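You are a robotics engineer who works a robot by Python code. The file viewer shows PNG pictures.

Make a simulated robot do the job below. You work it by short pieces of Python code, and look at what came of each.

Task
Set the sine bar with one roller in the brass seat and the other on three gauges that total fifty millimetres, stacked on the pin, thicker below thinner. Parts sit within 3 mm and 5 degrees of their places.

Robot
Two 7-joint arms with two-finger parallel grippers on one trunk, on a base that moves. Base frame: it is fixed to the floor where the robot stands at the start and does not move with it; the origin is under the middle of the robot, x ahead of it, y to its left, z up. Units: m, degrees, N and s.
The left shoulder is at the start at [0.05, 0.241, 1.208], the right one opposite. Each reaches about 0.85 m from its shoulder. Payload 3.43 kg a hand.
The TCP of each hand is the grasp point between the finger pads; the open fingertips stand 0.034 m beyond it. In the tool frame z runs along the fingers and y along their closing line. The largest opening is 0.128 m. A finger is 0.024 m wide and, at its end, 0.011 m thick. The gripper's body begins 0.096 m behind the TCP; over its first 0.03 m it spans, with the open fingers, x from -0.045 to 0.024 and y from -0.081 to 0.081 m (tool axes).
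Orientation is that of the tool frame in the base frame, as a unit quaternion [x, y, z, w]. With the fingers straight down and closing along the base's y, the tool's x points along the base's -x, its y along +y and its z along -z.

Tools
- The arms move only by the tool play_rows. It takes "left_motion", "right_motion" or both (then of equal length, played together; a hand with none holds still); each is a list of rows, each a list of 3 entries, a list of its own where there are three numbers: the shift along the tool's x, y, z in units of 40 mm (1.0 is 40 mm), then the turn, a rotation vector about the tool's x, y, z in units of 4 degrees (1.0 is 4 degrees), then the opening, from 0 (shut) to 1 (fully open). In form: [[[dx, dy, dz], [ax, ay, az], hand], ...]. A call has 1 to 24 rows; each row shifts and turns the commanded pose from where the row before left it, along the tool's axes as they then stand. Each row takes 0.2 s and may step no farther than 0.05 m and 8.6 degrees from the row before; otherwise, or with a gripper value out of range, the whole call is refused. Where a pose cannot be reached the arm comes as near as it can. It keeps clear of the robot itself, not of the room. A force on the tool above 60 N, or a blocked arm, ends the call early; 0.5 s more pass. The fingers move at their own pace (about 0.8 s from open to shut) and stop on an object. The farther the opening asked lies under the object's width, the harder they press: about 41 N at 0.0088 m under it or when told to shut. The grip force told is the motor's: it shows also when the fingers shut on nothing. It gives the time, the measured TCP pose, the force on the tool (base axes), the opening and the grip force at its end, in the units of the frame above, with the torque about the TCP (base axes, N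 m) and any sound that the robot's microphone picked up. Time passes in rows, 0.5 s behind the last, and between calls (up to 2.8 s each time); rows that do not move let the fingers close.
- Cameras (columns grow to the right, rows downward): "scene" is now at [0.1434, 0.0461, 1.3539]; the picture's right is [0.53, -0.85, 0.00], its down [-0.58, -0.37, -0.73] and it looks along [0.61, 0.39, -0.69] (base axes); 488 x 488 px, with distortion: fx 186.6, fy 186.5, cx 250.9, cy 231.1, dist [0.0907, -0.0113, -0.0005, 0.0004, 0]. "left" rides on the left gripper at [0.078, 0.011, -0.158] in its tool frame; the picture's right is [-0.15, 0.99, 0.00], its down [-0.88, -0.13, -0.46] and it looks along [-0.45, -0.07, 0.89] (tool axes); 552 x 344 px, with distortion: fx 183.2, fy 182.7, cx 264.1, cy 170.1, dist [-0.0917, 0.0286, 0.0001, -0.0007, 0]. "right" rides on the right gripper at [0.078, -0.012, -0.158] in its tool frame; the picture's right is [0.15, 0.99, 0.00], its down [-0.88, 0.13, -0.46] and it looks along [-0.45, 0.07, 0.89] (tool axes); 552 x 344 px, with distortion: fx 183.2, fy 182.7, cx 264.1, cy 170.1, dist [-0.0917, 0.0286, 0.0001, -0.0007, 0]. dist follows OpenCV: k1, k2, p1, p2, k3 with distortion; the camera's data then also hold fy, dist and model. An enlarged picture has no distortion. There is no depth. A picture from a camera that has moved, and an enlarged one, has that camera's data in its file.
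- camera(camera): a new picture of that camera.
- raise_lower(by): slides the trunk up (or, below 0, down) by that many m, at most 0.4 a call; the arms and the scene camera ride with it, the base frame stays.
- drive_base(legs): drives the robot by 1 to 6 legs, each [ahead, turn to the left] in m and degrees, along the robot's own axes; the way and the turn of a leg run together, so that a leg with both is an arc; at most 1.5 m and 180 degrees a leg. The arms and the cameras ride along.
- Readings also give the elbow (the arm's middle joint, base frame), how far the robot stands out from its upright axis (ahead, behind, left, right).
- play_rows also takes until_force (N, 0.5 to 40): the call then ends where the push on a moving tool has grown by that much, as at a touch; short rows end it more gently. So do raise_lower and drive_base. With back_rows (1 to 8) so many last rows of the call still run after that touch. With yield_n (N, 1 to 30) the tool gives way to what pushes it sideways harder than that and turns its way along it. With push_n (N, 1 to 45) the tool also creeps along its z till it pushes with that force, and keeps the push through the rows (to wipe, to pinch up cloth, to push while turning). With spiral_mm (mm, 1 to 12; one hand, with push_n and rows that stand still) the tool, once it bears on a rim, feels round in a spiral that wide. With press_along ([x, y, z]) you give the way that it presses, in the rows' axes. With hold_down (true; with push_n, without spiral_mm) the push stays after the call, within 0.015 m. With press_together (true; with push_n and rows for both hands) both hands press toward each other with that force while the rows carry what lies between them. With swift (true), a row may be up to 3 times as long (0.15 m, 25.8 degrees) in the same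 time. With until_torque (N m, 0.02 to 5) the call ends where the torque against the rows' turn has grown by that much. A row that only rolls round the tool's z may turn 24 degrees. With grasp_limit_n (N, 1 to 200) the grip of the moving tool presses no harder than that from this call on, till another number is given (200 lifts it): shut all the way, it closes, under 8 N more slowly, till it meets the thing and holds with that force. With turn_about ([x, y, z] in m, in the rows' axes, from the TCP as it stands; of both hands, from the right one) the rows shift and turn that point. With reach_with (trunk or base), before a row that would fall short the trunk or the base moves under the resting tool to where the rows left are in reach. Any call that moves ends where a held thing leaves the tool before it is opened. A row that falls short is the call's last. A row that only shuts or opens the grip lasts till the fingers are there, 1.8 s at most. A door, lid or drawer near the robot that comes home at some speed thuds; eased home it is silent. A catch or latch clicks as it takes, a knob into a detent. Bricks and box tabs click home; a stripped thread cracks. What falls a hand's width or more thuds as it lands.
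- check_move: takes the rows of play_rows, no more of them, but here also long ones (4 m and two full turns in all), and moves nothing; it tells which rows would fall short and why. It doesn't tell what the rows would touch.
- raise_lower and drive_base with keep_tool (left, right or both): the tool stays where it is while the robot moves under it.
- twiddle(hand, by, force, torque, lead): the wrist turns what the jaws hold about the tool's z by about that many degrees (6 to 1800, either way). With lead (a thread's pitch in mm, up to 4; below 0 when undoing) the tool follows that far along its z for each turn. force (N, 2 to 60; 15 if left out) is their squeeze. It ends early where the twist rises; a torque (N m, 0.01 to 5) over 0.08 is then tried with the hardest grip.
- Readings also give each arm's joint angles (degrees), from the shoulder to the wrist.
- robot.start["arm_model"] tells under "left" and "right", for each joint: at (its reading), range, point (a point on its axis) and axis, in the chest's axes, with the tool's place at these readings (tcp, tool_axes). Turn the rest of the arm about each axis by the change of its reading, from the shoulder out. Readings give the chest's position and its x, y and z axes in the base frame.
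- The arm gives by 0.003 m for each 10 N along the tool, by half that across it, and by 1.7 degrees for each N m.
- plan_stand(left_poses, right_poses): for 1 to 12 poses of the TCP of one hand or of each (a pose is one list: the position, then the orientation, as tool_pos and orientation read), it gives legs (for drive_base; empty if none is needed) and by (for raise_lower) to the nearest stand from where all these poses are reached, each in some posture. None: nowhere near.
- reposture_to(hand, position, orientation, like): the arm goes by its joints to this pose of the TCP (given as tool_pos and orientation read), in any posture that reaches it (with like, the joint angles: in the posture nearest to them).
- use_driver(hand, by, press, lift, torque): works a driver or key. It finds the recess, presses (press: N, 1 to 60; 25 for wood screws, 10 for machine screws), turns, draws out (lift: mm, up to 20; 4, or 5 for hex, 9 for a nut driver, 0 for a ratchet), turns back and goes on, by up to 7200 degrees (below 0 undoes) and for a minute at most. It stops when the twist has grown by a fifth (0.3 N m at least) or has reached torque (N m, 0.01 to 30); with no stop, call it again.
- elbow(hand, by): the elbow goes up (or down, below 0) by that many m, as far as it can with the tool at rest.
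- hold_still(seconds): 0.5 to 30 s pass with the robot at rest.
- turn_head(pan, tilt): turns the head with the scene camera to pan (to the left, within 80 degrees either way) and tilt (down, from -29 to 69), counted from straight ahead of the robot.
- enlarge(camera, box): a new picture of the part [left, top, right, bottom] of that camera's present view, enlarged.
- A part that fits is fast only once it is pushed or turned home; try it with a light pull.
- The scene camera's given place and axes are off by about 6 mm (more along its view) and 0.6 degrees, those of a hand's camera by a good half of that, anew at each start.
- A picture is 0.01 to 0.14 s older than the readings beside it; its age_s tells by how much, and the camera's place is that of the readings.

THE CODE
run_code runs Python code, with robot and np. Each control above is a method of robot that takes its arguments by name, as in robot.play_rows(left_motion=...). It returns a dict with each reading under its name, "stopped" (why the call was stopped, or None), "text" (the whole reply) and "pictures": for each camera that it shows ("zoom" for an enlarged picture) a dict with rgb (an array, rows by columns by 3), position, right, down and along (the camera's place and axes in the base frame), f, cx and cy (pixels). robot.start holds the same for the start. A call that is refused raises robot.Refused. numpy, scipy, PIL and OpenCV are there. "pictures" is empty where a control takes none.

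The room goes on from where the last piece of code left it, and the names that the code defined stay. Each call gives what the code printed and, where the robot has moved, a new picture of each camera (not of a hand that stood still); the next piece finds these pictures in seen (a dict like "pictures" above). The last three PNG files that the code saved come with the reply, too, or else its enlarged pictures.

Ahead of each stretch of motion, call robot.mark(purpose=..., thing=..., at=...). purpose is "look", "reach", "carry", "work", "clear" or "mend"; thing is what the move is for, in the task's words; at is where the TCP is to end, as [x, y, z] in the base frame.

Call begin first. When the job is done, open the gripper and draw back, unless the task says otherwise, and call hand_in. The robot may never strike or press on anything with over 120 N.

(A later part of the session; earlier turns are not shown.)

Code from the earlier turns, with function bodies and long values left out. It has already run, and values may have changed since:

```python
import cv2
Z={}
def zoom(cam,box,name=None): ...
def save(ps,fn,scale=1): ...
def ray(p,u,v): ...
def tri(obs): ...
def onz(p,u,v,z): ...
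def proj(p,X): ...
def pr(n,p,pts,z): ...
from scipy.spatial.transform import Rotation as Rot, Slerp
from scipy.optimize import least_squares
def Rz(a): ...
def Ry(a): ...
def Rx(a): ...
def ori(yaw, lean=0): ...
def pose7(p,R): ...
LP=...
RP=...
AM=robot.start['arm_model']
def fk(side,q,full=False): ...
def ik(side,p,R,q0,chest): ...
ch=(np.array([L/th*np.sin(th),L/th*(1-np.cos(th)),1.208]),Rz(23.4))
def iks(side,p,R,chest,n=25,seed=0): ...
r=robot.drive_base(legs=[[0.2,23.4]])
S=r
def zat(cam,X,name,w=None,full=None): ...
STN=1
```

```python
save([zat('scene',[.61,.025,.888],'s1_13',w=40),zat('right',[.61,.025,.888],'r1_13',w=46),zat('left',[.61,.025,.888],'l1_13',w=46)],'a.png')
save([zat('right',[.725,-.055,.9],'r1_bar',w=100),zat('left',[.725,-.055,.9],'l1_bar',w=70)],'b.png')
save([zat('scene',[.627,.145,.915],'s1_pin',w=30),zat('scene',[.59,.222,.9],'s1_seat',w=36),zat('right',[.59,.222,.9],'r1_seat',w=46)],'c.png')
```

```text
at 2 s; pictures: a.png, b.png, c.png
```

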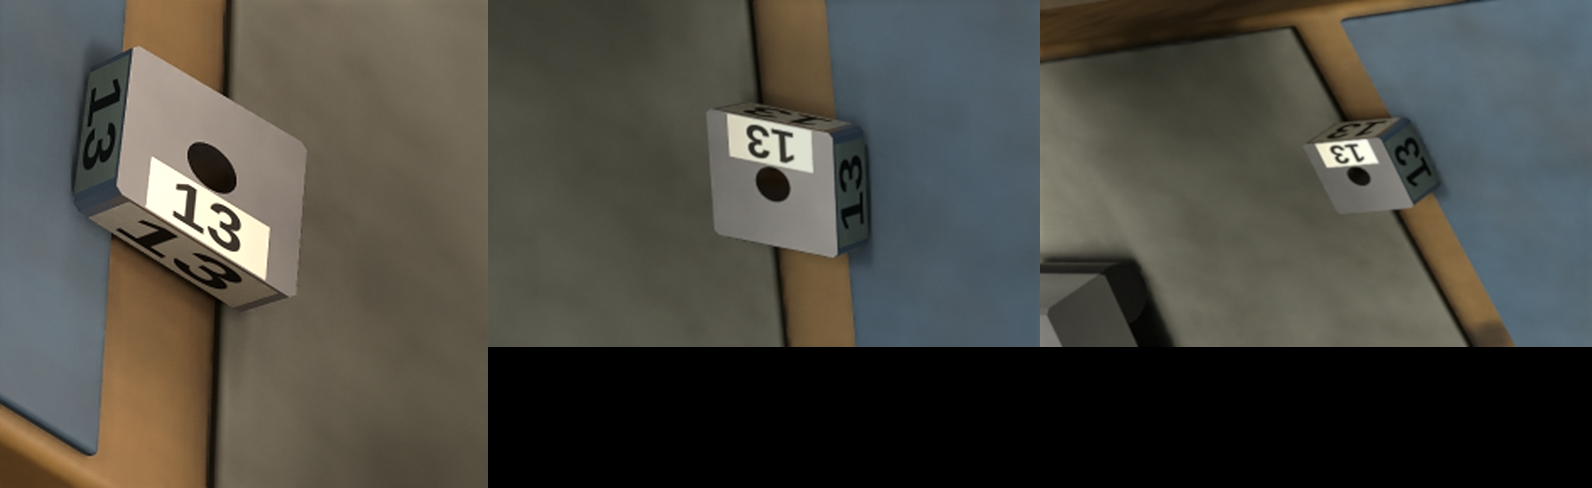

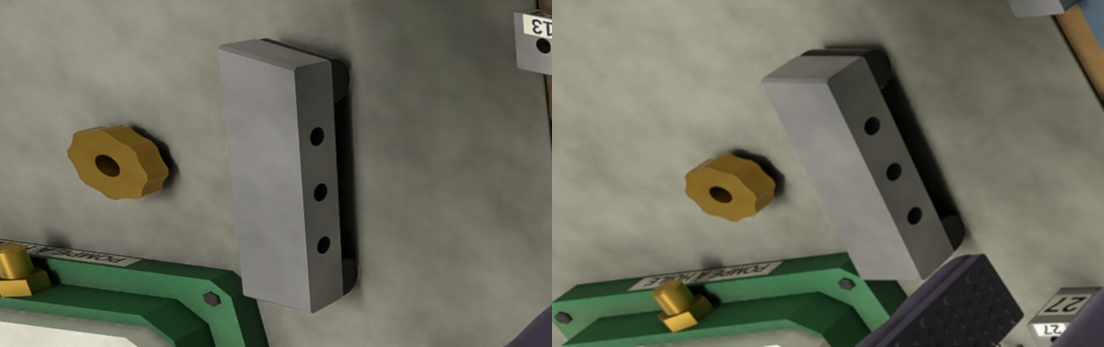

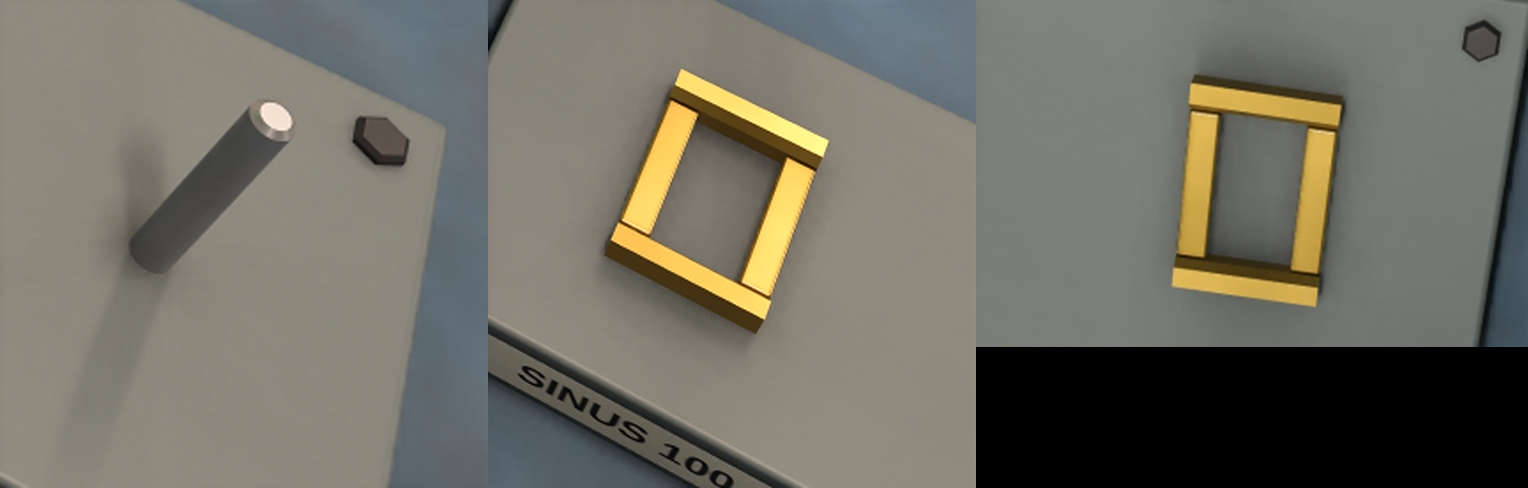

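```python
def blob(p,u,v,rad,dark=True):
    if isinstance(p,str):p=Z[p]
    g=cv2.GaussianBlur(p['rgb'].astype(np.float32).mean(2),(0,0),0.8)
    if not dark:g=-g
    yy,xx=np.mgrid[:g.shape[0],:g.shape[1]];d=np.hypot(xx-u,yy-v)
    lo=np.median(g[d<rad*0.5]);hi=np.median(g[(d>rad*1.35)&(d<rad*1.8)])
    m=((g<(lo+hi)/2)&(d<rad*1.8)).astype(np.uint8)
    n,lab=cv2.connectedComponents(m);k=lab[int(v),int(u)]
    mm=lab==k
    return xx[mm].mean(),yy[mm].mean()
OBS=[]
def add(name,pic,u,v,rad=None,dark=True,sig=1.0):
    if rad:
        u2,v2=blob(pic,u,v,rad,dark)
        if np.hypot(u2-u,v2-v)>3.5:print('blob far',name,pic,u,v,u2,v2)
        else:u,v=u2,v2
    OBS.append((name,pic,u,v,sig))
for a in [('FL','sfix',72,260,8),('FL','rfix',430,86,8),('FL','lfix',353,106,8),('BL','sfix',89,149,7),('BL','rfix',445,209,8),('BL','lfix',433,211,8),
 ('FR','sfix',435,299,8),('FR','rfix',96,155,8),('FR','lfix',83,240,8),('BR','sfix',425,183,7),('BR','rfix',129,270,7),
 ('pin','sfix',387.5,158),('pin','rfix',177,270),('h13','s13',244.5,233,11),('h13','r13',270,175,13),('h16','s16',232,219,9),('h16','l16',288,187,14),('h16','r16',426,208,17),('h21','s21',247,222,8),('h21','l21',267,195,10),
 ('FL','s1fix',54,214,8),('BL','s1fix',105,103,7),('BR','s1fix',423,255,9),('FR','s1fix',397,396,10),('FR','r1fix',91,54,10),('FL','r1fix',488,114,10),('BL','r1fix',462,281,9),
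 ('h21','s1_21',248,214,10),('h21','r1_21',275,192,13),('h21','l1_21',291,189,10),('h16','s1_16',253,218,9),('h16','r1_16',305,188,14),('h16','l1_16',301,183,12),
 ('h13','s1_13',212,167,25),('h13','r1_13',285,184,17),('h13','l1_13',318,176,11),('pin','s1_pin',275,117,15,False)]:add(*a)
for a in [('barNR','sbar',336,362),('barNL','sbar',235,342),('barFL','sbar',200,106),('barFR','sbar',291,123),
          ('barNR','r1_bar',219,47),('barNL','r1_bar',295,69),('barFL','r1_bar',311,313),('barFR','r1_bar',243,296),('barNR','l1_bar',210,81),('barNL','l1_bar',275,80),('barFL','l1_bar',369,280),('barFR','l1_bar',308,280),
          ('sBL','s1_seat',681-488,69),('sBR','s1_seat',828-488,140),('sFR','s1_seat',764-488,320),('sFL','s1_seat',610-488,240),
          ('sBL','r1_seat',1316-976,306),('sBR','r1_seat',1172-976,286),('sFR','r1_seat',1190-976,83),('sFL','r1_seat',1341-976,105)]:add(*a,sig=1.5)
CAMS=['scene','left','right'];SIGM={'scene':(0.006,0.6),'left':(0.0035,0.35),'right':(0.0035,0.35)}
CAL={c:np.zeros(6) for c in CAMS};NOI={};PTS={}
def camR(p):
    M=np.stack([p['right'],p['down'],p['along']],1);U,_,V=np.linalg.svd(M);return U@V
def corr(p,cal=None,noi=None):
    if isinstance(p,str):p=Z[p]
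    cal=CAL[p['cam']] if cal is None else cal
    noi=NOI.get((p['cam'],p['stn']),np.zeros(6)) if noi is None else noi
    e=cal+noi;R=camR(p);R2=R@Rot.from_rotvec(e[3:]).as_matrix()
    q=dict(p);q['position']=np.array(p['position'])+R@e[:3];q['right'],q['down'],q['along']=R2.T
    return q
EXTRA=[]
def BA(verbose=True):
    global PTS
    names=sorted({o[0] for o in OBS});sts=sorted({(Z[o[1]]['cam'],Z[o[1]]['stn']) for o in OBS})
    X0=[]
    for n in names:
        ob=[(o[1],o[2],o[3]) for o in OBS if o[0]==n]
        X0.append(PTS[n] if n in PTS else (tri(ob)[0] if len(ob)>1 else onz(*ob[0],0.9)))
    x0=np.r_[np.concatenate([CAL[c] for c in CAMS]),np.concatenate([NOI.get(s,np.zeros(6)) for s in sts]),np.concatenate(X0)]
    ci=np.array([CAMS.index(Z[o[1]]['cam']) for o in OBS]);si=np.array([sts.index((Z[o[1]]['cam'],Z[o[1]]['stn'])) for o in OBS]);pi=np.array([names.index(o[0]) for o in OBS])
    Rs=np.array([camR(Z[o[1]]) for o in OBS]);Ps=np.array([Z[o[1]]['position'] for o in OBS]);F=np.array([[Z[o[1]]['f'],Z[o[1]]['cx'],Z[o[1]]['cy'],o[2],o[3],o[4]] for o in OBS])
    def un(x):return x[:18].reshape(3,6),x[18:18+6*len(sts)].reshape(-1,6),x[18+6*len(sts):].reshape(-1,3)
    def f(x):
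        c,n,X=un(x);e=c[ci]+n[si]
        L=np.einsum('nji,nj->ni',Rs,X[pi]-Ps)-e[:,:3]
        L=Rot.from_rotvec(e[:,3:]).inv().apply(L)
        res=((L[:,:2]/L[:,2:]*F[:,:1]+F[:,1:3]-F[:,3:5])/F[:,5:]).ravel()
        pc=np.concatenate([np.r_[c[i,:3]/SIGM[k][0],c[i,3:]/np.radians(SIGM[k][1])] for i,k in enumerate(CAMS)])
        pn=np.c_[n[:,:3]/0.0004,n[:,3:]/np.radians(0.06)].ravel()
        P=dict(zip(names,X));C=dict(zip(CAMS,c))
        ex=np.concatenate([np.atleast_1d(g(P,C)) for g in EXTRA]) if EXTRA else []
        return np.r_[res,pc,pn,ex]
    s=least_squares(f,x0,x_scale=0.001)
    c,n,X=un(s.x);sd=un(np.sqrt(np.diag(np.linalg.pinv(s.jac.T@s.jac))))
    for i,k in enumerate(CAMS):CAL[k]=c[i]
    for i,k in enumerate(sts):NOI[k]=n[i]
    PTS=dict(zip(names,X))
    if verbose:
        rr=s.fun[:2*len(OBS)].reshape(-1,2);print('cost',s.cost,'rms',np.sqrt((rr**2).mean()))
        for o,e in zip(OBS,rr):
            if np.abs(e).max()>2.5:print('  big',o[:2],e)
        for i,k in enumerate(CAMS):print(k,np.round(c[i,:3]*1000,2),np.round(np.degrees(c[i,3:]),3),'sd',np.round(sd[0][i,:3]*1000,2),np.round(np.degrees(sd[0][i,3:]),3))
        for i,k in enumerate(sts):print('   ',k,np.round(n[i,:3]*1000,2),np.round(np.degrees(n[i,3:]),3))
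        for i,k in enumerate(names):print(k,X[i],np.round(sd[2][i]*1000,2))
EXTRA.append(lambda P,C:np.array([P['FL'][2]-P['BL'][2],P['FL'][2]-P['FR'][2],P['FL'][2]-P['BR'][2]])/0.0003)
EXTRA.append(lambda P,C:np.array([P['h21'][2]-P['h16'][2]-0.005,P['h21'][2]-P['h13'][2]-0.008])/0.0003)
EXTRA.append(lambda P,C:np.array([P['barNR'][2]-P[k][2] for k in('barNL','barFL','barFR')]+[P['sBL'][2]-P[k][2] for k in('sBR','sFL','sFR')])/0.0003)
BA()
```

```text
cost 8.29830108769826 rms 0.27617964826142866
scene [ 3.37  4.1  -4.67] [-0.462 -0.227  0.167] sd [2.58 2.32 2.11] [0.124 0.168 0.156]
left [-1.19 -1.17 -4.04] [ 0.041 -0.049 -0.089] sd [1.51 2.01 2.18] [0.15  0.129 0.179]
right [ 1.79 -1.08  2.96] [-0.197 -0.117 -0.167] sd [2.76 2.23 2.35] [0.149 0.116 0.181]
    ('left', 0) [ 0.05 -0.08 -0.08] [ 0.015  0.013 -0.012]
    ('left', 1) [-0.06  0.06  0.02] [-0.014 -0.015  0.01 ]
    ('right', 0) [-0.03  0.12 -0.04] [-0.032 -0.01  -0.029]
    ('right', 1) [ 0.05 -0.13  0.08] [0.027 0.007 0.024]
    ('scene', 0) [-0.1  -0.06 -0.06] [ 0.001 -0.019 -0.006]
    ('scene', 1) [0.11 0.08 0.04] [-0.006  0.017  0.007]
BL [0.6117 0.275  0.8879] [3.62 2.38 3.58]
BR [0.6714 0.1358 0.8879] [4.11 2.94 3.59]
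FL [0.5458 0.2467 0.8879] [3.25 2.29 3.58]
FR [0.6055 0.1076 0.8879] [3.72 2.9  3.58]
barFL [ 0.7866 -0.0272  0.8994] [4.95 3.88 3.53]
barFR [ 0.7944 -0.0567  0.8994] [5.04 4.03 3.53]
barNL [ 0.6711 -0.0562  0.8992] [4.28 3.77 3.53]
barNR [ 0.6788 -0.085   0.8993] [4.37 3.93 3.52]
h13 [0.6139 0.0234 0.8803] [3.85 3.28 3.57]
h16 [0.3288 0.7308 0.8833] [2.26 2.55 3.58]
h21 [0.6127 0.4505 0.8883] [3.58 2.24 3.57]
pin [0.6291 0.1455 0.9312] [3.88 2.79 3.54]
sBL [0.608  0.2463 0.8931] [3.62 2.44 3.66]
sBR [0.6194 0.2199 0.8931] [3.71 2.54 3.67]
sFL [0.5695 0.2299 0.8931] [3.4  2.39 3.67]
sFR [0.5809 0.2033 0.8931] [3.49 2.5  3.67]
at 2 s; pictures: none, as the robot has not moved
```

```python
def tool(side,s=None):
    s=s or S
    return np.array(s[side+'_tool_pos'],float),Rot.from_quat(s[side+'_orientation']).as_matrix()
def draw(p,segs,col=(255,0,0),c=True):
    q=corr(p) if c else p
    im=p['rgb'].copy()
    for sg in segs:
        uv=proj(q,np.array(sg))
        if len(uv)==1: cv2.circle(im,tuple(int(x*16) for x in uv[0]),32,col,1,cv2.LINE_AA,4)
        else: cv2.polylines(im,[np.round(uv*16).astype(np.int32)],False,col,1,cv2.LINE_AA,4)
    return im
for side,fn in(('left','a.png'),('right','b.png')):
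    P,R=tool(side);ims=[]
    for sg in(-1,1):
        p=zat(side,P+R@[0,sg*0.066,0.02],side[0]+'1_f%d'%sg,w=70)
        box=[P+R@[x,sg*0.064,z] for x,z in[(-.012,0),(-.012,.034),(.012,.034),(.012,0)]]
        ims.append(draw(p,[box],c=False))
    print(R.T@(p['position']-P),R.T@camR(p))
    save(ims,fn,1.5)
print(S['left_orientation'],S['left_tool_pos'],repr(p['position'][0]),repr(p['right'][0]))
```

```text
[ 0.0767  0.0117 -0.1593] [[-0.1485 -0.8807 -0.4499]
 [ 0.9889 -0.133  -0.0661]
 [-0.0016 -0.4547  0.8906]]
[ 0.079  -0.0127 -0.158 ] [[ 0.1466 -0.88   -0.4518]
 [ 0.9892  0.1307  0.0664]
 [ 0.0006 -0.4566  0.8897]]
[-0.202, 0.979, -0.001, 0.0] [0.3065, 0.3954, 1.2256] np.float64(0.4488) np.float64(-0.5262)
at 2 s; pictures: a.png, b.png
```

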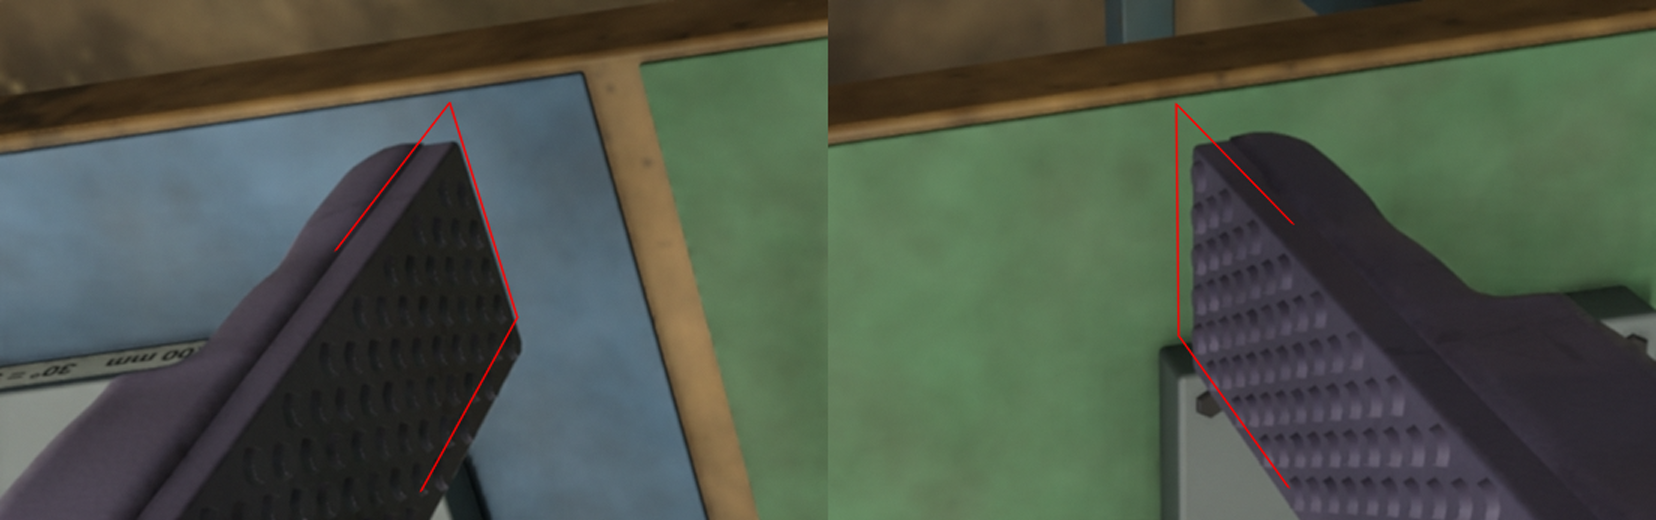

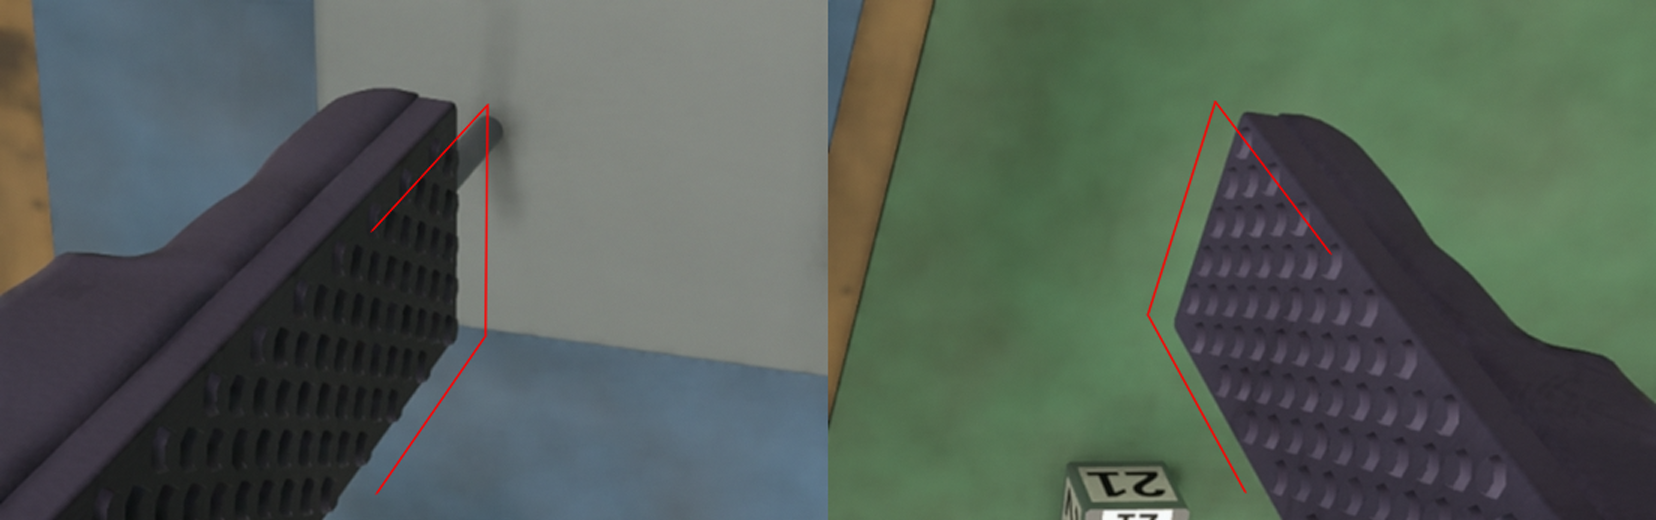

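```python
CT={'left':[],'right':[]}
def logct(s,pics=None):
    pics=pics or s['pictures']
    for side in('left','right'):
        if side in pics:
            P,R=tool(side,s);p=pics[side]
            e=(R.T@(np.array(p['position'])-P),R.T@camR(p))
            if not CT[side] or np.abs(CT[side][-1][0]-e[0]).max()>1e-7:CT[side].append(e)
def ct(side):
    return np.mean([e[0] for e in CT[side]],0),Rot.from_matrix([e[1] for e in CT[side]]).mean().as_matrix()
logct(robot.start);logct(S,{'left':Z['l1_21'],'right':Z['r1_21']})
print(CT['left'],CT['right'])
FO=[('l1_f-1',[.012,-.0643,.034],457/1.5,142/1.5),('l1_f-1',[-.012,-.0643,.034],522/1.5,349/1.5),('l1_f1',[.012,.0643,.034],366/1.5,146/1.5),('l1_f1',[-.012,.0643,.034],365/1.5,365/1.5),
('r1_f-1',[.012,-.0643,.034],455/1.5,102/1.5),('r1_f-1',[-.012,-.0643,.034],457/1.5,337/1.5),('r1_f1',[.012,.0643,.034],415/1.5,113/1.5),('r1_f1',[-.012,.0643,.034],347/1.5,324/1.5)]
CTM={s:ct(s) for s in CT}
def tpic(p,cal=None):
    # the picture with its camera given in the tool frame
    if isinstance(p,str):p=Z[p]
    t,R=CTM[p['cam']];q=dict(p);q['position']=t;q['right'],q['down'],q['along']=R.T
    return corr(q,cal,np.zeros(6))
def fing(P,C):
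    return np.concatenate([(proj(tpic(n,C[Z[n]['cam']]),X)[0]-[u,v])/4 for n,X,u,v in FO])
EXTRA.append(fing);BA();print(fing(PTS,CAL)*4)
```

```text
[(array([ 0.0771,  0.0114, -0.1583]), array([[-0.1471, -0.8801, -0.4514],
       [ 0.9891, -0.1316, -0.0658],
       [-0.0015, -0.4562,  0.8899]])), (array([ 0.0767,  0.0117, -0.1593]), array([[-0.1485, -0.8807, -0.4499],
       [ 0.9889, -0.133 , -0.0661],
       [-0.0016, -0.4547,  0.8906]]))] [(array([ 0.0788, -0.0123, -0.1582]), array([[ 0.1471, -0.8811, -0.4494],
       [ 0.9891,  0.1305,  0.0678],
       [-0.001 , -0.4545,  0.8907]])), (array([ 0.079 , -0.0127, -0.158 ]), array([[ 0.1466, -0.88  , -0.4518],
       [ 0.9892,  0.1307,  0.0664],
       [ 0.0006, -0.4566,  0.8897]]))]
cost 13.660898359999008 rms 0.2867841416675416
scene [ 4.84  7.32 -1.98] [-0.449 -0.236  0.129] sd [1.07 1.27 0.73] [0.122 0.118 0.101]
left [-0.84 -3.53 -0.15] [-0.055 -0.052 -0.103] sd [0.5  0.56 0.73] [0.114 0.097 0.107]
right [ 0.17 -1.77  7.48] [-0.19  -0.114 -0.203] sd [0.41 0.59 0.73] [0.142 0.084 0.103]
    ('left', 0) [-0.02 -0.07 -0.14] [ 0.021  0.005 -0.005]
    ('left', 1) [-0.11  0.19  0.13] [-0.035 -0.018 -0.004]
    ('right', 0) [-0.05  0.05 -0.1 ] [-0.02  -0.003 -0.031]
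    ('right', 1) [ 0.14 -0.13  0.1 ] [0.02  0.009 0.023]
    ('scene', 0) [-0.1  -0.02 -0.13] [-0.006 -0.021 -0.001]
    ('scene', 1) [0.12 0.05 0.12] [0.001 0.019 0.002]
BL [0.6147 0.275  0.8813] [1.02 0.75 1.34]
BR [0.6748 0.1351 0.8813] [1.28 0.8  1.35]
FL [0.5484 0.2465 0.8813] [0.87 0.63 1.32]
FR [0.6085 0.1067 0.8813] [1.06 0.69 1.33]
barFL [ 0.7905 -0.0287  0.8932] [1.79 1.12 1.45]
barFR [ 0.7983 -0.0583  0.8931] [1.83 1.18 1.45]
barNL [ 0.6744 -0.0579  0.893 ] [1.47 1.02 1.43]
barNR [ 0.6822 -0.0868  0.8931] [1.51 1.07 1.43]
h13 [0.617  0.022  0.8738] [1.16 0.77 1.27]
h16 [0.3299 0.7327 0.8768] [1.01 1.59 1.29]
h21 [0.6156 0.4514 0.8818] [1.05 0.98 1.26]
pin [0.6321 0.1448 0.925 ] [1.37 0.68 1.66]
sBL [0.6109 0.2461 0.8867] [1.09 0.71 1.63]
sBR [0.6224 0.2196 0.8867] [1.14 0.7  1.65]
sFL [0.5722 0.2295 0.8867] [0.99 0.64 1.64]
sFR [0.5837 0.2028 0.8866] [1.03 0.63 1.64]
[ 0.4494 -3.6126  1.7017  0.4577 -0.784  -3.1449  0.465   4.1195  2.0698 -1.3311  0.0593  1.7356 -0.4398 -2.6408 -3.1632  3.3416]
at 2 s; pictures: none, as the robot has not moved
```

```python
def prc(n,pic,pts,z):return pr(n,corr(pic),pts,z)
zt=0.8608
prc('21','r1_21',[(720-488,147),(706-488,236),(811-488,236),(822-488,147)],zt+.021)
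prc('21','s1_21',[(222,174),(302,196),(278,255),(195,232)],zt+.021)
prc('16','l1_16',[(1306-1040,140),(1286-1040,227),(1378-1040,224),(1398-1040,138)],zt+.016)
prc('13','r1_13',[(706-488,108),(715-488,235),(838-488,258),(833-488,131)],zt+.013)
print('tray corner',tri([(corr('s1_21'),160,98),(corr('l1_21'),1481-1040,250)]))
print('tourelle corner',tri([(corr('s1_16'),342,230),(corr('l1_16'),1224-1040,232),(corr('r1_16'),665-488,207)]))
print('card base',onz(corr('s21'),487,33,zt),onz(corr('s27'),487,160,zt))
def gen(p0,R0_,wps,g0,vmax=0.04,wmax=6.5,n=None,blend=0.04,gspan=(0,1),ease=(True,True)):
    # wps: list of (p,R,g). A smooth path through the waypoints, sampled with eased speed; returns absolute poses
    Ps=[np.array(p0,float)]+[np.array(w[0],float) for w in wps];Rs=[R0_]+[w[1] for w in wps];Gs=[g0]+[w[2] for w in wps]
    c=[max(np.linalg.norm(Ps[i+1]-Ps[i])/vmax,np.degrees(Rot.from_matrix(Rs[i].T@Rs[i+1]).magnitude())/wmax,1e-3) for i in range(len(wps))]
    T=np.r_[0,np.cumsum(c)];sl=Slerp(T,Rot.from_matrix(Rs));Ps=np.array(Ps)
    def lin(t):
        t=np.clip(t,0,T[-1]);return np.array([np.interp(t,T,Ps[:,k]) for k in range(3)]),sl(t)
    def at(t):
        for i in range(1,len(T)-1):
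            b=min(blend/vmax,c[i-1]*0.5,c[i]*0.5)
            if abs(t-T[i])<b:
                s=(t-T[i]+b)/(2*b);A=lin(T[i]-b+s*b);B=lin(T[i]+s*b)
                return A[0]*(1-s)+B[0]*s,Slerp([0,1],Rot.concatenate([A[1],B[1]]))(s).as_matrix()
        a=lin(t);return a[0],a[1].as_matrix()
    n=n or int(np.ceil(T[-1]+1.0*(ease[0]+ease[1])))
    w=np.ones(n);k=np.arange(n)
    if ease[0]:w=np.minimum(w,(k+1)/3)
    if ease[1]:w=np.minimum(w,(n-k)/3)
    s=np.cumsum(w)/w.sum()
    return [at(x*T[-1])+(float(np.interp(np.clip((x-gspan[0])/(gspan[1]-gspan[0]),0,1)*T[-1],T,Gs)),) for x in s]
def torows(p0,R0_,poses):
    rows=[];p=np.array(p0);R=R0_
    for P,RR,g in poses:
        rows.append([(R.T@(P-p)/0.04).tolist(),(np.degrees(Rot.from_matrix(R.T@RR).as_rotvec())/4).tolist(),float(g)]);p=P;R=RR
    return rows
def cur(side):
    # tool pose from the hand camera's pose (finer than the rounded reading)
    p=robot.camera(camera=side)['pictures'][side];t,Rc=CTM[side]
    R=camR(p)@Rc.T;return np.array(p['position'])-R@t,R
W=0.128
pl,Rl=cur('left');prr,Rr=cur('right');print(pl,prr)
tl=np.r_[PTS['h21'][:2],0.965]
rl=torows(pl,Rl,gen(pl,Rl,[(tl,ori(32.3),0.046/W)],1.0))
print(len(rl));print(robot.check_move(left_motion=rl)['text'])
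def uv(u,v,z):return Rz(23.3)@np.array([u,v,0])+[0,0,z]
for k in('h13','pin','h21','h16','barNL','barFR'):print(k,Rz(-23.3)@PTS[k])
tr=uv(0.60,-0.39,1.04)
rr=torows(prr,Rr,gen(prr,Rr,[(tr,ori(19),0.046/W)],1.0,n=len(rl)))
print(robot.check_move(left_motion=rl,right_motion=rr)['text'])
```

```text
21
[[0.6111 0.4351 0.8818]
 [0.6323 0.4479 0.8818]
 [0.6193 0.4687 0.8818]
 [0.5988 0.4549 0.8818]]
 len [24.6933 24.4899 24.7016 23.251 ]  ang [  31.1235  121.9797 -146.0021  -58.0306]  c [0.6154 0.4517 0.8818]
21
[[0.6192 0.4676 0.8818]
 [0.6323 0.448  0.8818]
 [0.6123 0.4345 0.8818]
 [0.5989 0.4543 0.8818]]
 len [23.6387 24.0669 23.9366 24.2449]  ang [ -56.2449 -146.0518  124.1793   33.2444]  c [0.6157 0.4511 0.8818]
16
[[0.3214 0.7178 0.8768]
 [0.3449 0.7253 0.8768]
 [0.3378 0.7488 0.8768]
 [0.3146 0.741  0.8768]]
 len [24.6989 24.583  24.4071 24.1449]  ang [  17.5109  106.9178 -161.449   -73.795 ]  c [0.3297 0.7332 0.8768]
13
[[0.6099 0.0067 0.8738]
 [0.6327 0.0152 0.8738]
 [0.624  0.0377 0.8738]
 [0.6008 0.0292 0.8738]]
 len [24.3897 24.1615 24.6542 24.2791]  ang [  20.5261  111.2135 -159.7366  -68.1663]  c [0.6168 0.0222 0.8738]
tray corner (array([0.6192, 0.4969, 0.8892]), array([0.424, 0.424]))
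tourelle corner (array([0.3497, 0.7069, 0.8812]), array([0.3672, 0.2173, 0.1559]))
card base [0.7839 0.4641 0.8608] [ 0.96   -0.0538  0.8608]
[0.3065 0.3956 1.226 ] [0.5162 0.2281 1.1417]
13
left hand would fall short: row 12, 13 (row 12: joint 1, 2 at its end (1 is at the shoulder); short by 0.018 m and 0.0 degrees; another posture of the arm reaches the last pose; with reach_with the robot looks for a place from which the rows are in reach)
h13 [ 0.5754 -0.2238  0.8738]
pin [ 0.6378 -0.117   0.925 ]
h21 [0.7439 0.1711 0.8818]
h16 [0.5929 0.5425 0.8768]
barNL [ 0.5965 -0.32    0.893 ]
barFR [ 0.7101 -0.3694  0.8931]
left hand would fall short: row 12, 13 (row 12: joint 1, 2 at its end (1 is at the shoulder); short by 0.018 m and 0.0 degrees; another posture of the arm reaches the last pose; with reach_with the robot looks for a place from which the rows are in reach)
at 2 s; pictures: scene
```

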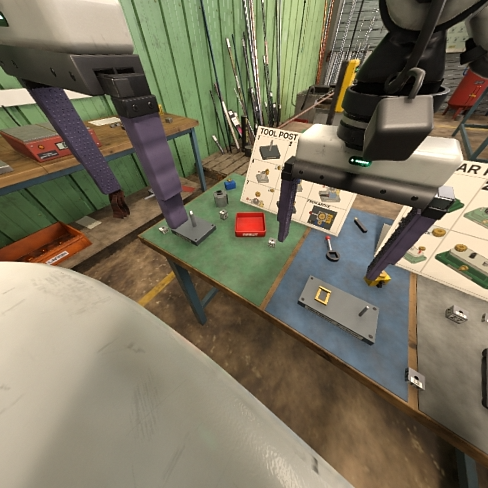

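```python
ch=(np.array(S['chest position']),Rz(23.3))
q0=np.array(S['left_joint angles'])
tl=np.r_[PTS['h21'][:2],0.985]
for like in([106,34,-108,79,-76,80,-129],[90,34,-90,79,-90,88,-129],[75,33,-70,79,-103,100,-129],[66,28,-50,79,-115,110,-131]):
    q1,e=ik('left',tl,ori(33),np.array(like,float),ch);print(np.round(q1),e)
    for s in np.linspace(0,1,9):
        P,R,pts=fk('left',q0+(q1-q0)*s,True);Pw=ch[1]@P+ch[0]
        print('   ',Rz(-23.3)@Pw,R[:,2],'dev',round(np.linalg.norm(np.cross(Pw-pl,tl-pl))/np.linalg.norm(tl-pl),3),'elb',Rz(-23.3)@(ch[1]@pts[3]+ch[0]))
```

```text
[ 104.   33. -110.   78.  -76.   81. -129.] 0.00011125669534987983
    [0.4384 0.242  1.2258] [ 0.0016  0.001  -1.    ] dev 0.0 elb [0.214  0.4352 1.4092]
    [0.4746 0.2834 1.2221] [ 0.0999 -0.2465 -0.964 ] dev 0.05 elb [0.2017 0.475  1.3472]
    [0.5131 0.3122 1.1954] [ 0.1547 -0.4424 -0.8834] dev 0.086 elb [0.2145 0.5007 1.2829]
    [0.557  0.3141 1.1525] [ 0.1479 -0.5778 -0.8027] dev 0.097 elb [0.2508 0.5109 1.2271]
    [0.6023 0.286  1.1041] [ 0.0847 -0.6448 -0.7597] dev 0.08 elb [0.3048 0.5051 1.1888]
    [0.6419 0.2379 1.0583] [-0.0078 -0.6303 -0.7763] dev 0.044 elb [0.3675 0.4844 1.174 ]
    [0.6731 0.19   1.0186] [-0.0849 -0.5187 -0.8507] dev 0.018 elb [0.4284 0.4505 1.1841]
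    [0.7031 0.1635 0.9896] [-0.0942 -0.3031 -0.9483] dev 0.026 elb [0.4781 0.4061 1.2164]
    [0.7439 0.1711 0.985 ] [ 0. -0. -1.] dev 0.0 elb [0.5092 0.3539 1.2647]
[  92.   35.  -90.   78.  -89.   91. -127.] 0.00012111084721539542
    [0.4384 0.242  1.2258] [ 0.0016  0.001  -1.    ] dev 0.0 elb [0.214  0.4352 1.4092]
    [0.475  0.2877 1.2238] [ 0.1046 -0.2022 -0.9738] dev 0.055 elb [0.2045 0.474  1.3499]
    [0.512  0.3236 1.1985] [ 0.1633 -0.3636 -0.9171] dev 0.097 elb [0.2164 0.4996 1.2878]
    [0.5536 0.3361 1.1556] [ 0.1665 -0.4794 -0.8617] dev 0.118 elb [0.2489 0.5106 1.2315]
    [0.5981 0.3202 1.1056] [ 0.1182 -0.5419 -0.8321] dev 0.113 elb [0.2979 0.5064 1.1887]
    [0.6405 0.2813 1.0582] [ 0.0383 -0.5366 -0.843 ] dev 0.086 elb [0.3565 0.4876 1.1649]
    [0.6765 0.2333 1.0193] [-0.0374 -0.4466 -0.894 ] dev 0.05 elb [0.4168 0.4557 1.1624]
    [0.7085 0.1925 0.9926] [-0.0631 -0.2635 -0.9626] dev 0.022 elb [0.4706 0.4127 1.1803]
    [0.7439 0.1711 0.985 ] [ 0. -0. -1.] dev 0.0 elb [0.511  0.3612 1.2148]
[  79.   33.  -69.   78. -103.  102. -128.] 0.00014278236900250568
    [0.4384 0.242  1.2258] [ 0.0016  0.001  -1.    ] dev 0.0 elb [0.214  0.4352 1.4092]
    [0.476  0.2917 1.2254] [ 0.1103 -0.1626 -0.9805] dev 0.059 elb [0.2085 0.4743 1.3505]
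    [0.5124 0.3336 1.2015] [ 0.1723 -0.292  -0.9408] dev 0.107 elb [0.2214 0.4999 1.2885]
    [0.5523 0.3547 1.1588] [ 0.1817 -0.3868 -0.9041] dev 0.136 elb [0.2522 0.5106 1.2304]
    [0.5958 0.3486 1.1073] [ 0.143  -0.4415 -0.8858] dev 0.14 elb [0.298  0.506  1.1826]
    [0.6392 0.3171 1.0579] [ 0.0723 -0.4421 -0.894 ] dev 0.121 elb [0.3535 0.4863 1.1503]
    [0.6784 0.2692 1.0182] [-0.0015 -0.372  -0.9282] dev 0.085 elb [0.4122 0.4528 1.1363]
    [0.7123 0.2172 0.9926] [-0.0387 -0.2216 -0.9744] dev 0.042 elb [0.4671 0.4075 1.1407]
    [0.7439 0.1711 0.985 ] [ 0. -0. -1.] dev 0.0 elb [0.512  0.3529 1.1614]
[  69.   28.  -51.   78. -116.  112. -132.] 0.000171680326920544
    [0.4384 0.242  1.2258] [ 0.0016  0.001  -1.    ] dev 0.0 elb [0.214  0.4352 1.4092]
    [0.4776 0.2954 1.2267] [ 0.1198 -0.1331 -0.9838] dev 0.063 elb [0.2122 0.4755 1.349 ]
    [0.5147 0.3423 1.2038] [ 0.1877 -0.2377 -0.953 ] dev 0.116 elb [0.2271 0.5012 1.285 ]
    [0.5542 0.3697 1.1609] [ 0.2025 -0.3153 -0.9271] dev 0.151 elb [0.2583 0.5108 1.2235]
    [0.5973 0.3698 1.1079] [ 0.1697 -0.3625 -0.9164] dev 0.161 elb [0.3031 0.5038 1.1709]
    [0.6411 0.3424 1.0563] [ 0.1035 -0.367  -0.9244] dev 0.146 elb [0.3569 0.4806 1.132 ]
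    [0.6815 0.2938 1.0153] [ 0.029  -0.3126 -0.9495] dev 0.11 elb [0.4139 0.4426 1.1099]
    [0.7158 0.2336 0.9905] [-0.0181 -0.1883 -0.9819] dev 0.058 elb [0.4676 0.392  1.1053]
    [0.7439 0.1711 0.985 ] [ 0. -0. -1.] dev 0.0 elb [0.5119 0.3315 1.1169]
at 2 s; pictures: none, as the robot has not moved
```

```python
def brief(r,sides=('left','right')):
    print('t',r['time'],'stopped',r['stopped'])
    for s in sides:
        print(s,r[s+'_tool_pos'],r[s+'_orientation'],'F',r[s+'_wrist_force'],'T',r[s+'_wrist_torque'],'w',r[s+'_grip_width'],r[s+'_grasp_force'],r[s+'_joint angles'])
    known=('time','left_','right_','trunk','robot x','stands','chest','head')
    for l in r['text'].split('\n'):
        if not l.startswith(known):print('  >',l)
def after(r,sides=('left','right')):
    global S,STN
    S=r;STN+=1;brief(r,sides)
    logct(r,{s:robot.camera(camera=s)['pictures'][s] for s in sides})
tr=uv(0.59,-0.36,1.02)
rr=torows(prr,Rr,gen(prr,Rr,[(tr,ori(20.8),0.046/W)],1.0))
print(len(rr),robot.check_move(right_motion=rr)['text'])
robot.mark(purpose='reach',thing='13 mm gauge',at=tr.tolist())
r=robot.play_rows(right_motion=rr);after(r,('right',));print(tr,cur('right')[0])
tl=np.r_[PTS['h21'][:2],0.995]
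robot.mark(purpose='reach',thing='21 mm gauge',at=tl.tolist())
r=robot.reposture_to(hand='left',position=tl.tolist(),orientation=pose7(tl,ori(33))[3:],like=[102,34,-104,78,-79,85,-128]);after(r);print(tl,cur('left')[0])
```

```text
12 every row is in reach
t 5.1 stopped None
right [0.6847, -0.0968, 1.0201] [-0.18, 0.984, -0.001, -0.003] F [0.1, 0.3, -0.6] T [0.02, 0.0, 0.0] w 0.0453 0.1 [93.2, 69.0, -84.7, 115.7, -85.1, 97.2, -130.4]
  > right joints allow a turn about the tool's z of: [300.0, -40.0]
[ 0.6843 -0.0973  1.02  ] [ 0.6851 -0.0971  1.0185]
t 9.3 stopped None
left [0.6158, 0.452, 0.9953] [-0.284, 0.959, -0.001, 0.001] F [0.1, 0.9, 1.1] T [0.0, -0.04, 0.02] w 0.1279 0.1 [100.1, 34.1, -102.2, 77.6, -80.5, 85.5, -128.1]
right [0.6845, -0.0964, 1.0202] [-0.18, 0.984, 0.0, -0.003] F [-0.1, 0.7, -0.4] T [0.0, -0.01, -0.02] w 0.0453 0.0 [95.1, 69.1, -86.8, 115.7, -84.7, 96.5, -130.4]
[0.6156 0.4514 0.995 ] [0.6153 0.452  0.9939]
at 9 s; pictures: scene, right, left
```

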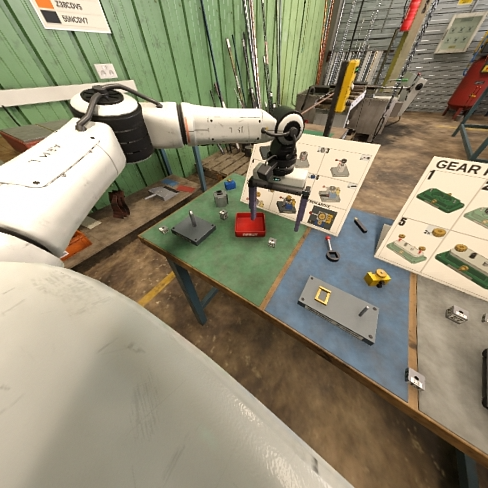

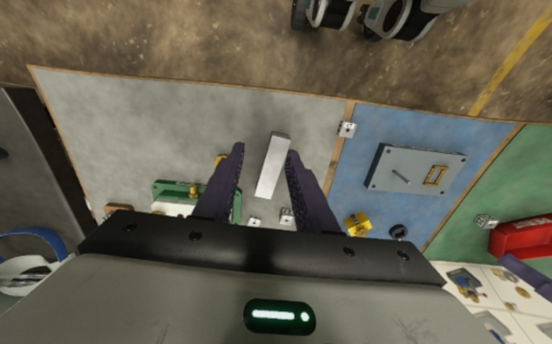

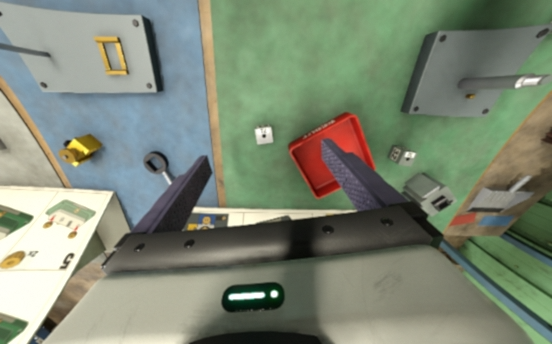

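```python
for s in CT:print(s,np.array([e[0] for e in CT[s]]))
CTM={s:ct(s) for s in CT}
RAD={'FL':.0033,'FR':.0033,'BL':.0033,'BR':.0033,'h21':.0033,'h16':.0033,'h13':.0033,'pin':.002}
def ellblob(p,X,rad,dark=True):
    # centroid of a flat round feature, found in the picture rectified to its plane
    q=corr(p);sc=20000;N=int(rad*3*sc)
    g=np.mgrid[-N:N+1,-N:N+1].reshape(2,-1).T/sc
    Pw=np.c_[X[0]+g[:,0],X[1]+g[:,1],np.full(len(g),X[2])]
    m=proj(q,Pw).reshape(2*N+1,2*N+1,2).astype(np.float32)
    col=cv2.remap(p['rgb'],m[...,0],m[...,1],cv2.INTER_LINEAR)
    im=col.astype(np.float32).mean(2)*(1 if dark else -1)
    R=rad*sc;yy,xx=np.mgrid[:2*N+1,:2*N+1]
    k=int(R*1.5);d=np.hypot(*np.mgrid[-k:k+1,-k:k+1]);ker=(d<R)/(d<R).sum()-((d>R)&(d<1.4*R))/((d>R)&(d<1.4*R)).sum()
    f=cv2.filter2D(im,-1,ker.astype(np.float32));f[np.hypot(xx-N,yy-N)>1.5*R]=1e9
    v,u=np.unravel_index(f.argmin(),f.shape);d=np.hypot(xx-u,yy-v)
    lo=np.median(im[d<R*.6]);hi=np.median(im[(d>1.2*R)&(d<1.4*R)])
    n,lab=cv2.connectedComponents(((im<(lo+hi)/2)&(d<1.4*R)).astype(np.uint8));mm=lab==lab[v,u]
    u,v=xx[mm].mean(),yy[mm].mean();col=col.copy();cv2.circle(col,(int(u),int(v)),int(np.sqrt(mm.sum()/np.pi)),(255,0,0),1)
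    Xn=np.array([X[0]+(v-N)/sc,X[1]+(u-N)/sc,X[2]])
    return proj(q,Xn)[0],Xn,cv2.resize(col,(180,180),interpolation=cv2.INTER_AREA),np.sqrt(mm.sum()/np.pi)/sc
def auto(cam,names):
    full=robot.camera(camera=cam)['pictures'][cam];ims=[];out=[]
    for n in names:
        nm='%s%d_%s'%(cam[0],STN,n);p=zat(cam,PTS[n],nm,w=60,full=full)
        (u,v),X,im,rad=ellblob(p,PTS[n],RAD[n],n!='pin');ims.append(im);out.append((n,nm,u,v,1.0))
        print(nm,round(u,1),round(v,1),np.round((X-PTS[n])*1000,2),round(rad*1000,2))
    return out,np.hstack(ims)
o1,i1=auto('left',['h21','FL','BL','BR']);o2,i2=auto('right',['h13','FL','BL','BR','FR','pin','h21'])
save([i1],'a.png');save([i2],'b.png')
save([Z['l%d_h21'%STN],Z['r%d_pin'%STN],zat('right',[.736,-.058,.893],'r3_bar',w=125)],'c.png')
```

```text
left [[ 0.0771  0.0114 -0.1583]
 [ 0.0767  0.0117 -0.1593]
 [ 0.0775  0.0118 -0.1573]]
right [[ 0.0788 -0.0123 -0.1582]
 [ 0.079  -0.0127 -0.158 ]
 [ 0.0789 -0.0129 -0.1564]
 [ 0.0789 -0.0127 -0.1564]]
l3_h21 286.1 196.3 [-0.73 -0.65  0.  ] 3.28
l3_FL 289.3 193.6 [-0.07  0.01  0.  ] 3.81
l3_BL 292.8 196.4 [-0.3  -0.14  0.  ] 3.89
l3_BR 285.5 194.0 [-0.34  0.35  0.  ] 3.87
r3_h13 302.9 181.9 [-0.43  0.66  0.  ] 3.3
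r3_FL 329.8 187.6 [ 0.3  -0.35  0.  ] 3.89
r3_BL 313.2 188.2 [ 0.01 -0.54  0.  ] 3.83
r3_BR 300.9 186.3 [-0.21  0.    0.  ] 3.84
r3_FR 309.6 182.8 [-0.13  0.06  0.  ] 3.85
r3_pin 308.7 184.7 [-0.6  -0.84  0.  ] 2.29
r3_h21 339.3 201.2 [ 0.26 -0.33  0.  ] 3.26
at 9 s; pictures: a.png, b.png, c.png
```

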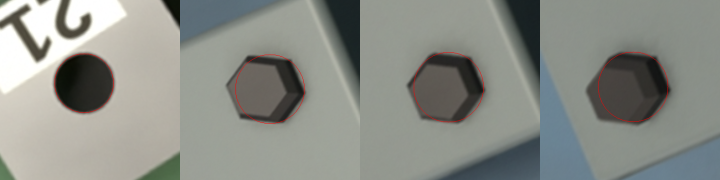

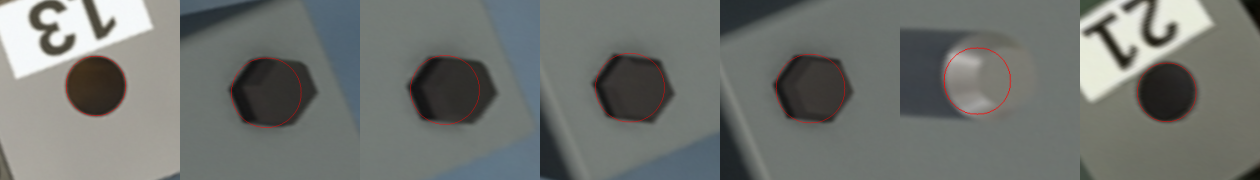

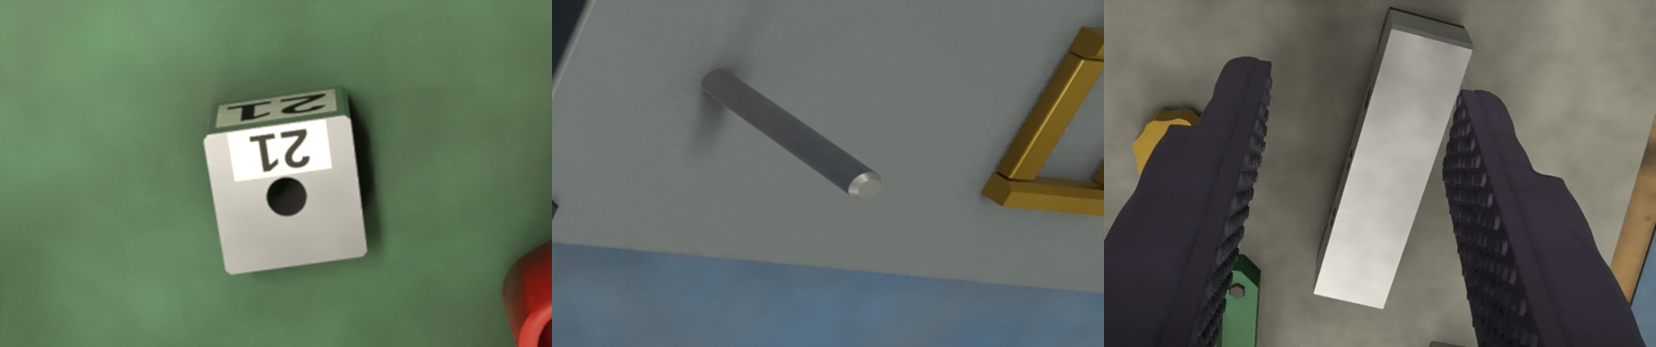

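```python
for k in('FL','FR','BL','BR'):RAD[k]=0.0045
for o in o1+o2:
    n,nm=o[:2]
    if n=='pin':OBS.append((n,nm,317,186,1.0));continue
    (u,v),X,im,rad=ellblob(Z[nm],PTS[n],RAD[n]);OBS.append((n,nm,u,v,1.0 if n[0]=='h' else 2.0))
for a in [('barNR','r3_bar',1391-1104,29),('barNL','r3_bar',1472-1104,49),('barFL','r3_bar',1382-1104,309),('barFR','r3_bar',1313-1104,294)]:add(*a,sig=1.5)
CT['right'].pop();CTM={s:ct(s) for s in CT}
BA()
def rect(p,X,half,yaw=23.3,sc=10000):
    # top view of the plane through X: up = ahead (yaw), right = robot's right
    if isinstance(p,str):p=Z[p]
    q=corr(p);N=int(half*sc);g=np.mgrid[-N:N+1,-N:N+1].reshape(2,-1).T/sc
    Pw=np.array(X)+(Rz(yaw)@np.c_[-g[:,0],-g[:,1],np.zeros(len(g))].T).T
    m=proj(q,Pw).reshape(2*N+1,2*N+1,2).astype(np.float32)
    return cv2.remap(p['rgb'],m[...,0],m[...,1],cv2.INTER_CUBIC)
def sqfit(p,X,yaw,h=(0.012,0.012),sides=(0,1,2,3),half=0.02,sc=10000,win=10):
    im=rect(p,X,half,yaw,sc);N=im.shape[0]//2;g=cv2.GaussianBlur(im.astype(np.float32),(0,0),1.0);out=im.copy();res={}
    for s in sides:   # 0 far,1 right,2 near,3 left
        gg=np.rot90(g,s);hh=h[s%2];ww=h[1-s%2];r0=N-int(hh*sc)
        cs=np.arange(N-int(ww*sc*0.85),N+int(ww*sc*0.85),3)
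        d=np.linalg.norm(gg[r0-win+1:r0+win+2][:,cs]-gg[r0-win-1:r0+win][:,cs],axis=2)
        k=np.clip(d.argmax(0),1,2*win-1);j=np.arange(len(cs));a,b,c=d[k-1,j],d[k,j],d[k+1,j]
        e=r0-win+k+0.5*(a-c)/(a-2*b+c-1e-9);m=np.ones(len(cs),bool)
        for _ in range(3):
            co=np.polyfit(cs[m]-N,e[m],1);rs=e-np.polyval(co,cs-N);m=np.abs(rs)<max(2*rs[m].std(),0.3)
        res[s]=(round((N-co[1])/sc*1000,2),round(yaw-np.degrees(np.arctan(co[0])),2),round(rs[m].std(),2))
    cv2.rectangle(out,(N-int(h[1]*sc),N-int(h[0]*sc)),(N+int(h[1]*sc),N+int(h[0]*sc)),(255,0,0),1)
    print({k:tuple(map(float,v)) for k,v in res.items()});return out
save([sqfit('l3_h21',PTS['h21'],33),sqfit('r3_h13',PTS['h13'],20.8),sqfit('l1_16',PTS['h16'],17.3)],'a.png')
```

```text
cost 21.933492424238434 rms 0.39326903724469753
scene [ 5.52  7.37 -1.9 ] [-0.428 -0.319  0.151] sd [0.87 1.16 0.69] [0.105 0.082 0.072]
left [-0.86 -2.89 -0.68] [ 0.005 -0.044 -0.071] sd [0.4  0.43 0.66] [0.08  0.07  0.067]
right [ 0.06 -1.53  7.19] [-0.153 -0.054 -0.199] sd [0.34 0.44 0.67] [0.089 0.055 0.065]
    ('left', 0) [-0.04 -0.1  -0.15] [ 0.023  0.002 -0.033]
    ('left', 1) [-0.16  0.18  0.18] [-0.028 -0.008 -0.025]
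    ('left', 3) [ 0.24  0.11 -0.08] [-0.012  0.007  0.052]
    ('right', 0) [0.09 0.06 0.1 ] [-0.025 -0.019 -0.035]
    ('right', 1) [ 0.13 -0.19  0.21] [0.028 0.004 0.043]
    ('right', 3) [-0.2  -0.05 -0.28] [ 0.007  0.016 -0.015]
    ('scene', 0) [-0.04 -0.08  0.04] [-0.004 -0.025 -0.022]
    ('scene', 1) [ 0.06  0.11 -0.04] [0.    0.022 0.023]
BL [0.6141 0.275  0.882 ] [0.51 0.4  0.77]
BR [0.6742 0.1354 0.882 ] [0.57 0.45 0.78]
FL [0.548  0.2466 0.882 ] [0.47 0.38 0.75]
FR [0.6079 0.107  0.882 ] [0.53 0.39 0.78]
barFL [ 0.7886 -0.0276  0.8945] [0.87 0.57 0.93]
barFR [ 0.7962 -0.057   0.8945] [0.89 0.58 0.93]
barNL [ 0.6735 -0.0569  0.8942] [0.69 0.51 0.91]
barNR [ 0.6813 -0.0857  0.8943] [0.71 0.53 0.9 ]
h13 [0.6162 0.0225 0.8746] [0.53 0.39 0.78]
h16 [0.3296 0.7326 0.8776] [0.63 0.92 0.84]
h21 [0.6149 0.4512 0.8825] [0.54 0.48 0.8 ]
pin [0.6306 0.1449 0.9265] [0.48 0.38 0.75]
sBL [0.6105 0.2462 0.887 ] [0.73 0.46 1.27]
sBR [0.6219 0.2197 0.887 ] [0.76 0.44 1.28]
sFL [0.5718 0.2296 0.887 ] [0.65 0.43 1.28]
sFR [0.5832 0.203  0.887 ] [0.68 0.41 1.28]
{0: (11.93, 32.72, 0.13), 1: (12.06, 32.81, 0.12), 2: (12.14, 32.62, 0.15), 3: (12.11, 32.64, 0.14)}
{0: (11.96, 20.36, 0.24), 1: (12.04, 20.45, 0.08), 2: (11.99, 20.41, 0.19), 3: (12.06, 20.49, 0.11)}
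{0: (12.06, 16.26, 0.38), 1: (12.48, 15.68, 0.41), 2: (11.89, 15.6, 0.18), 3: (12.24, 15.69, 0.53)}
at 9 s; pictures: a.png
```

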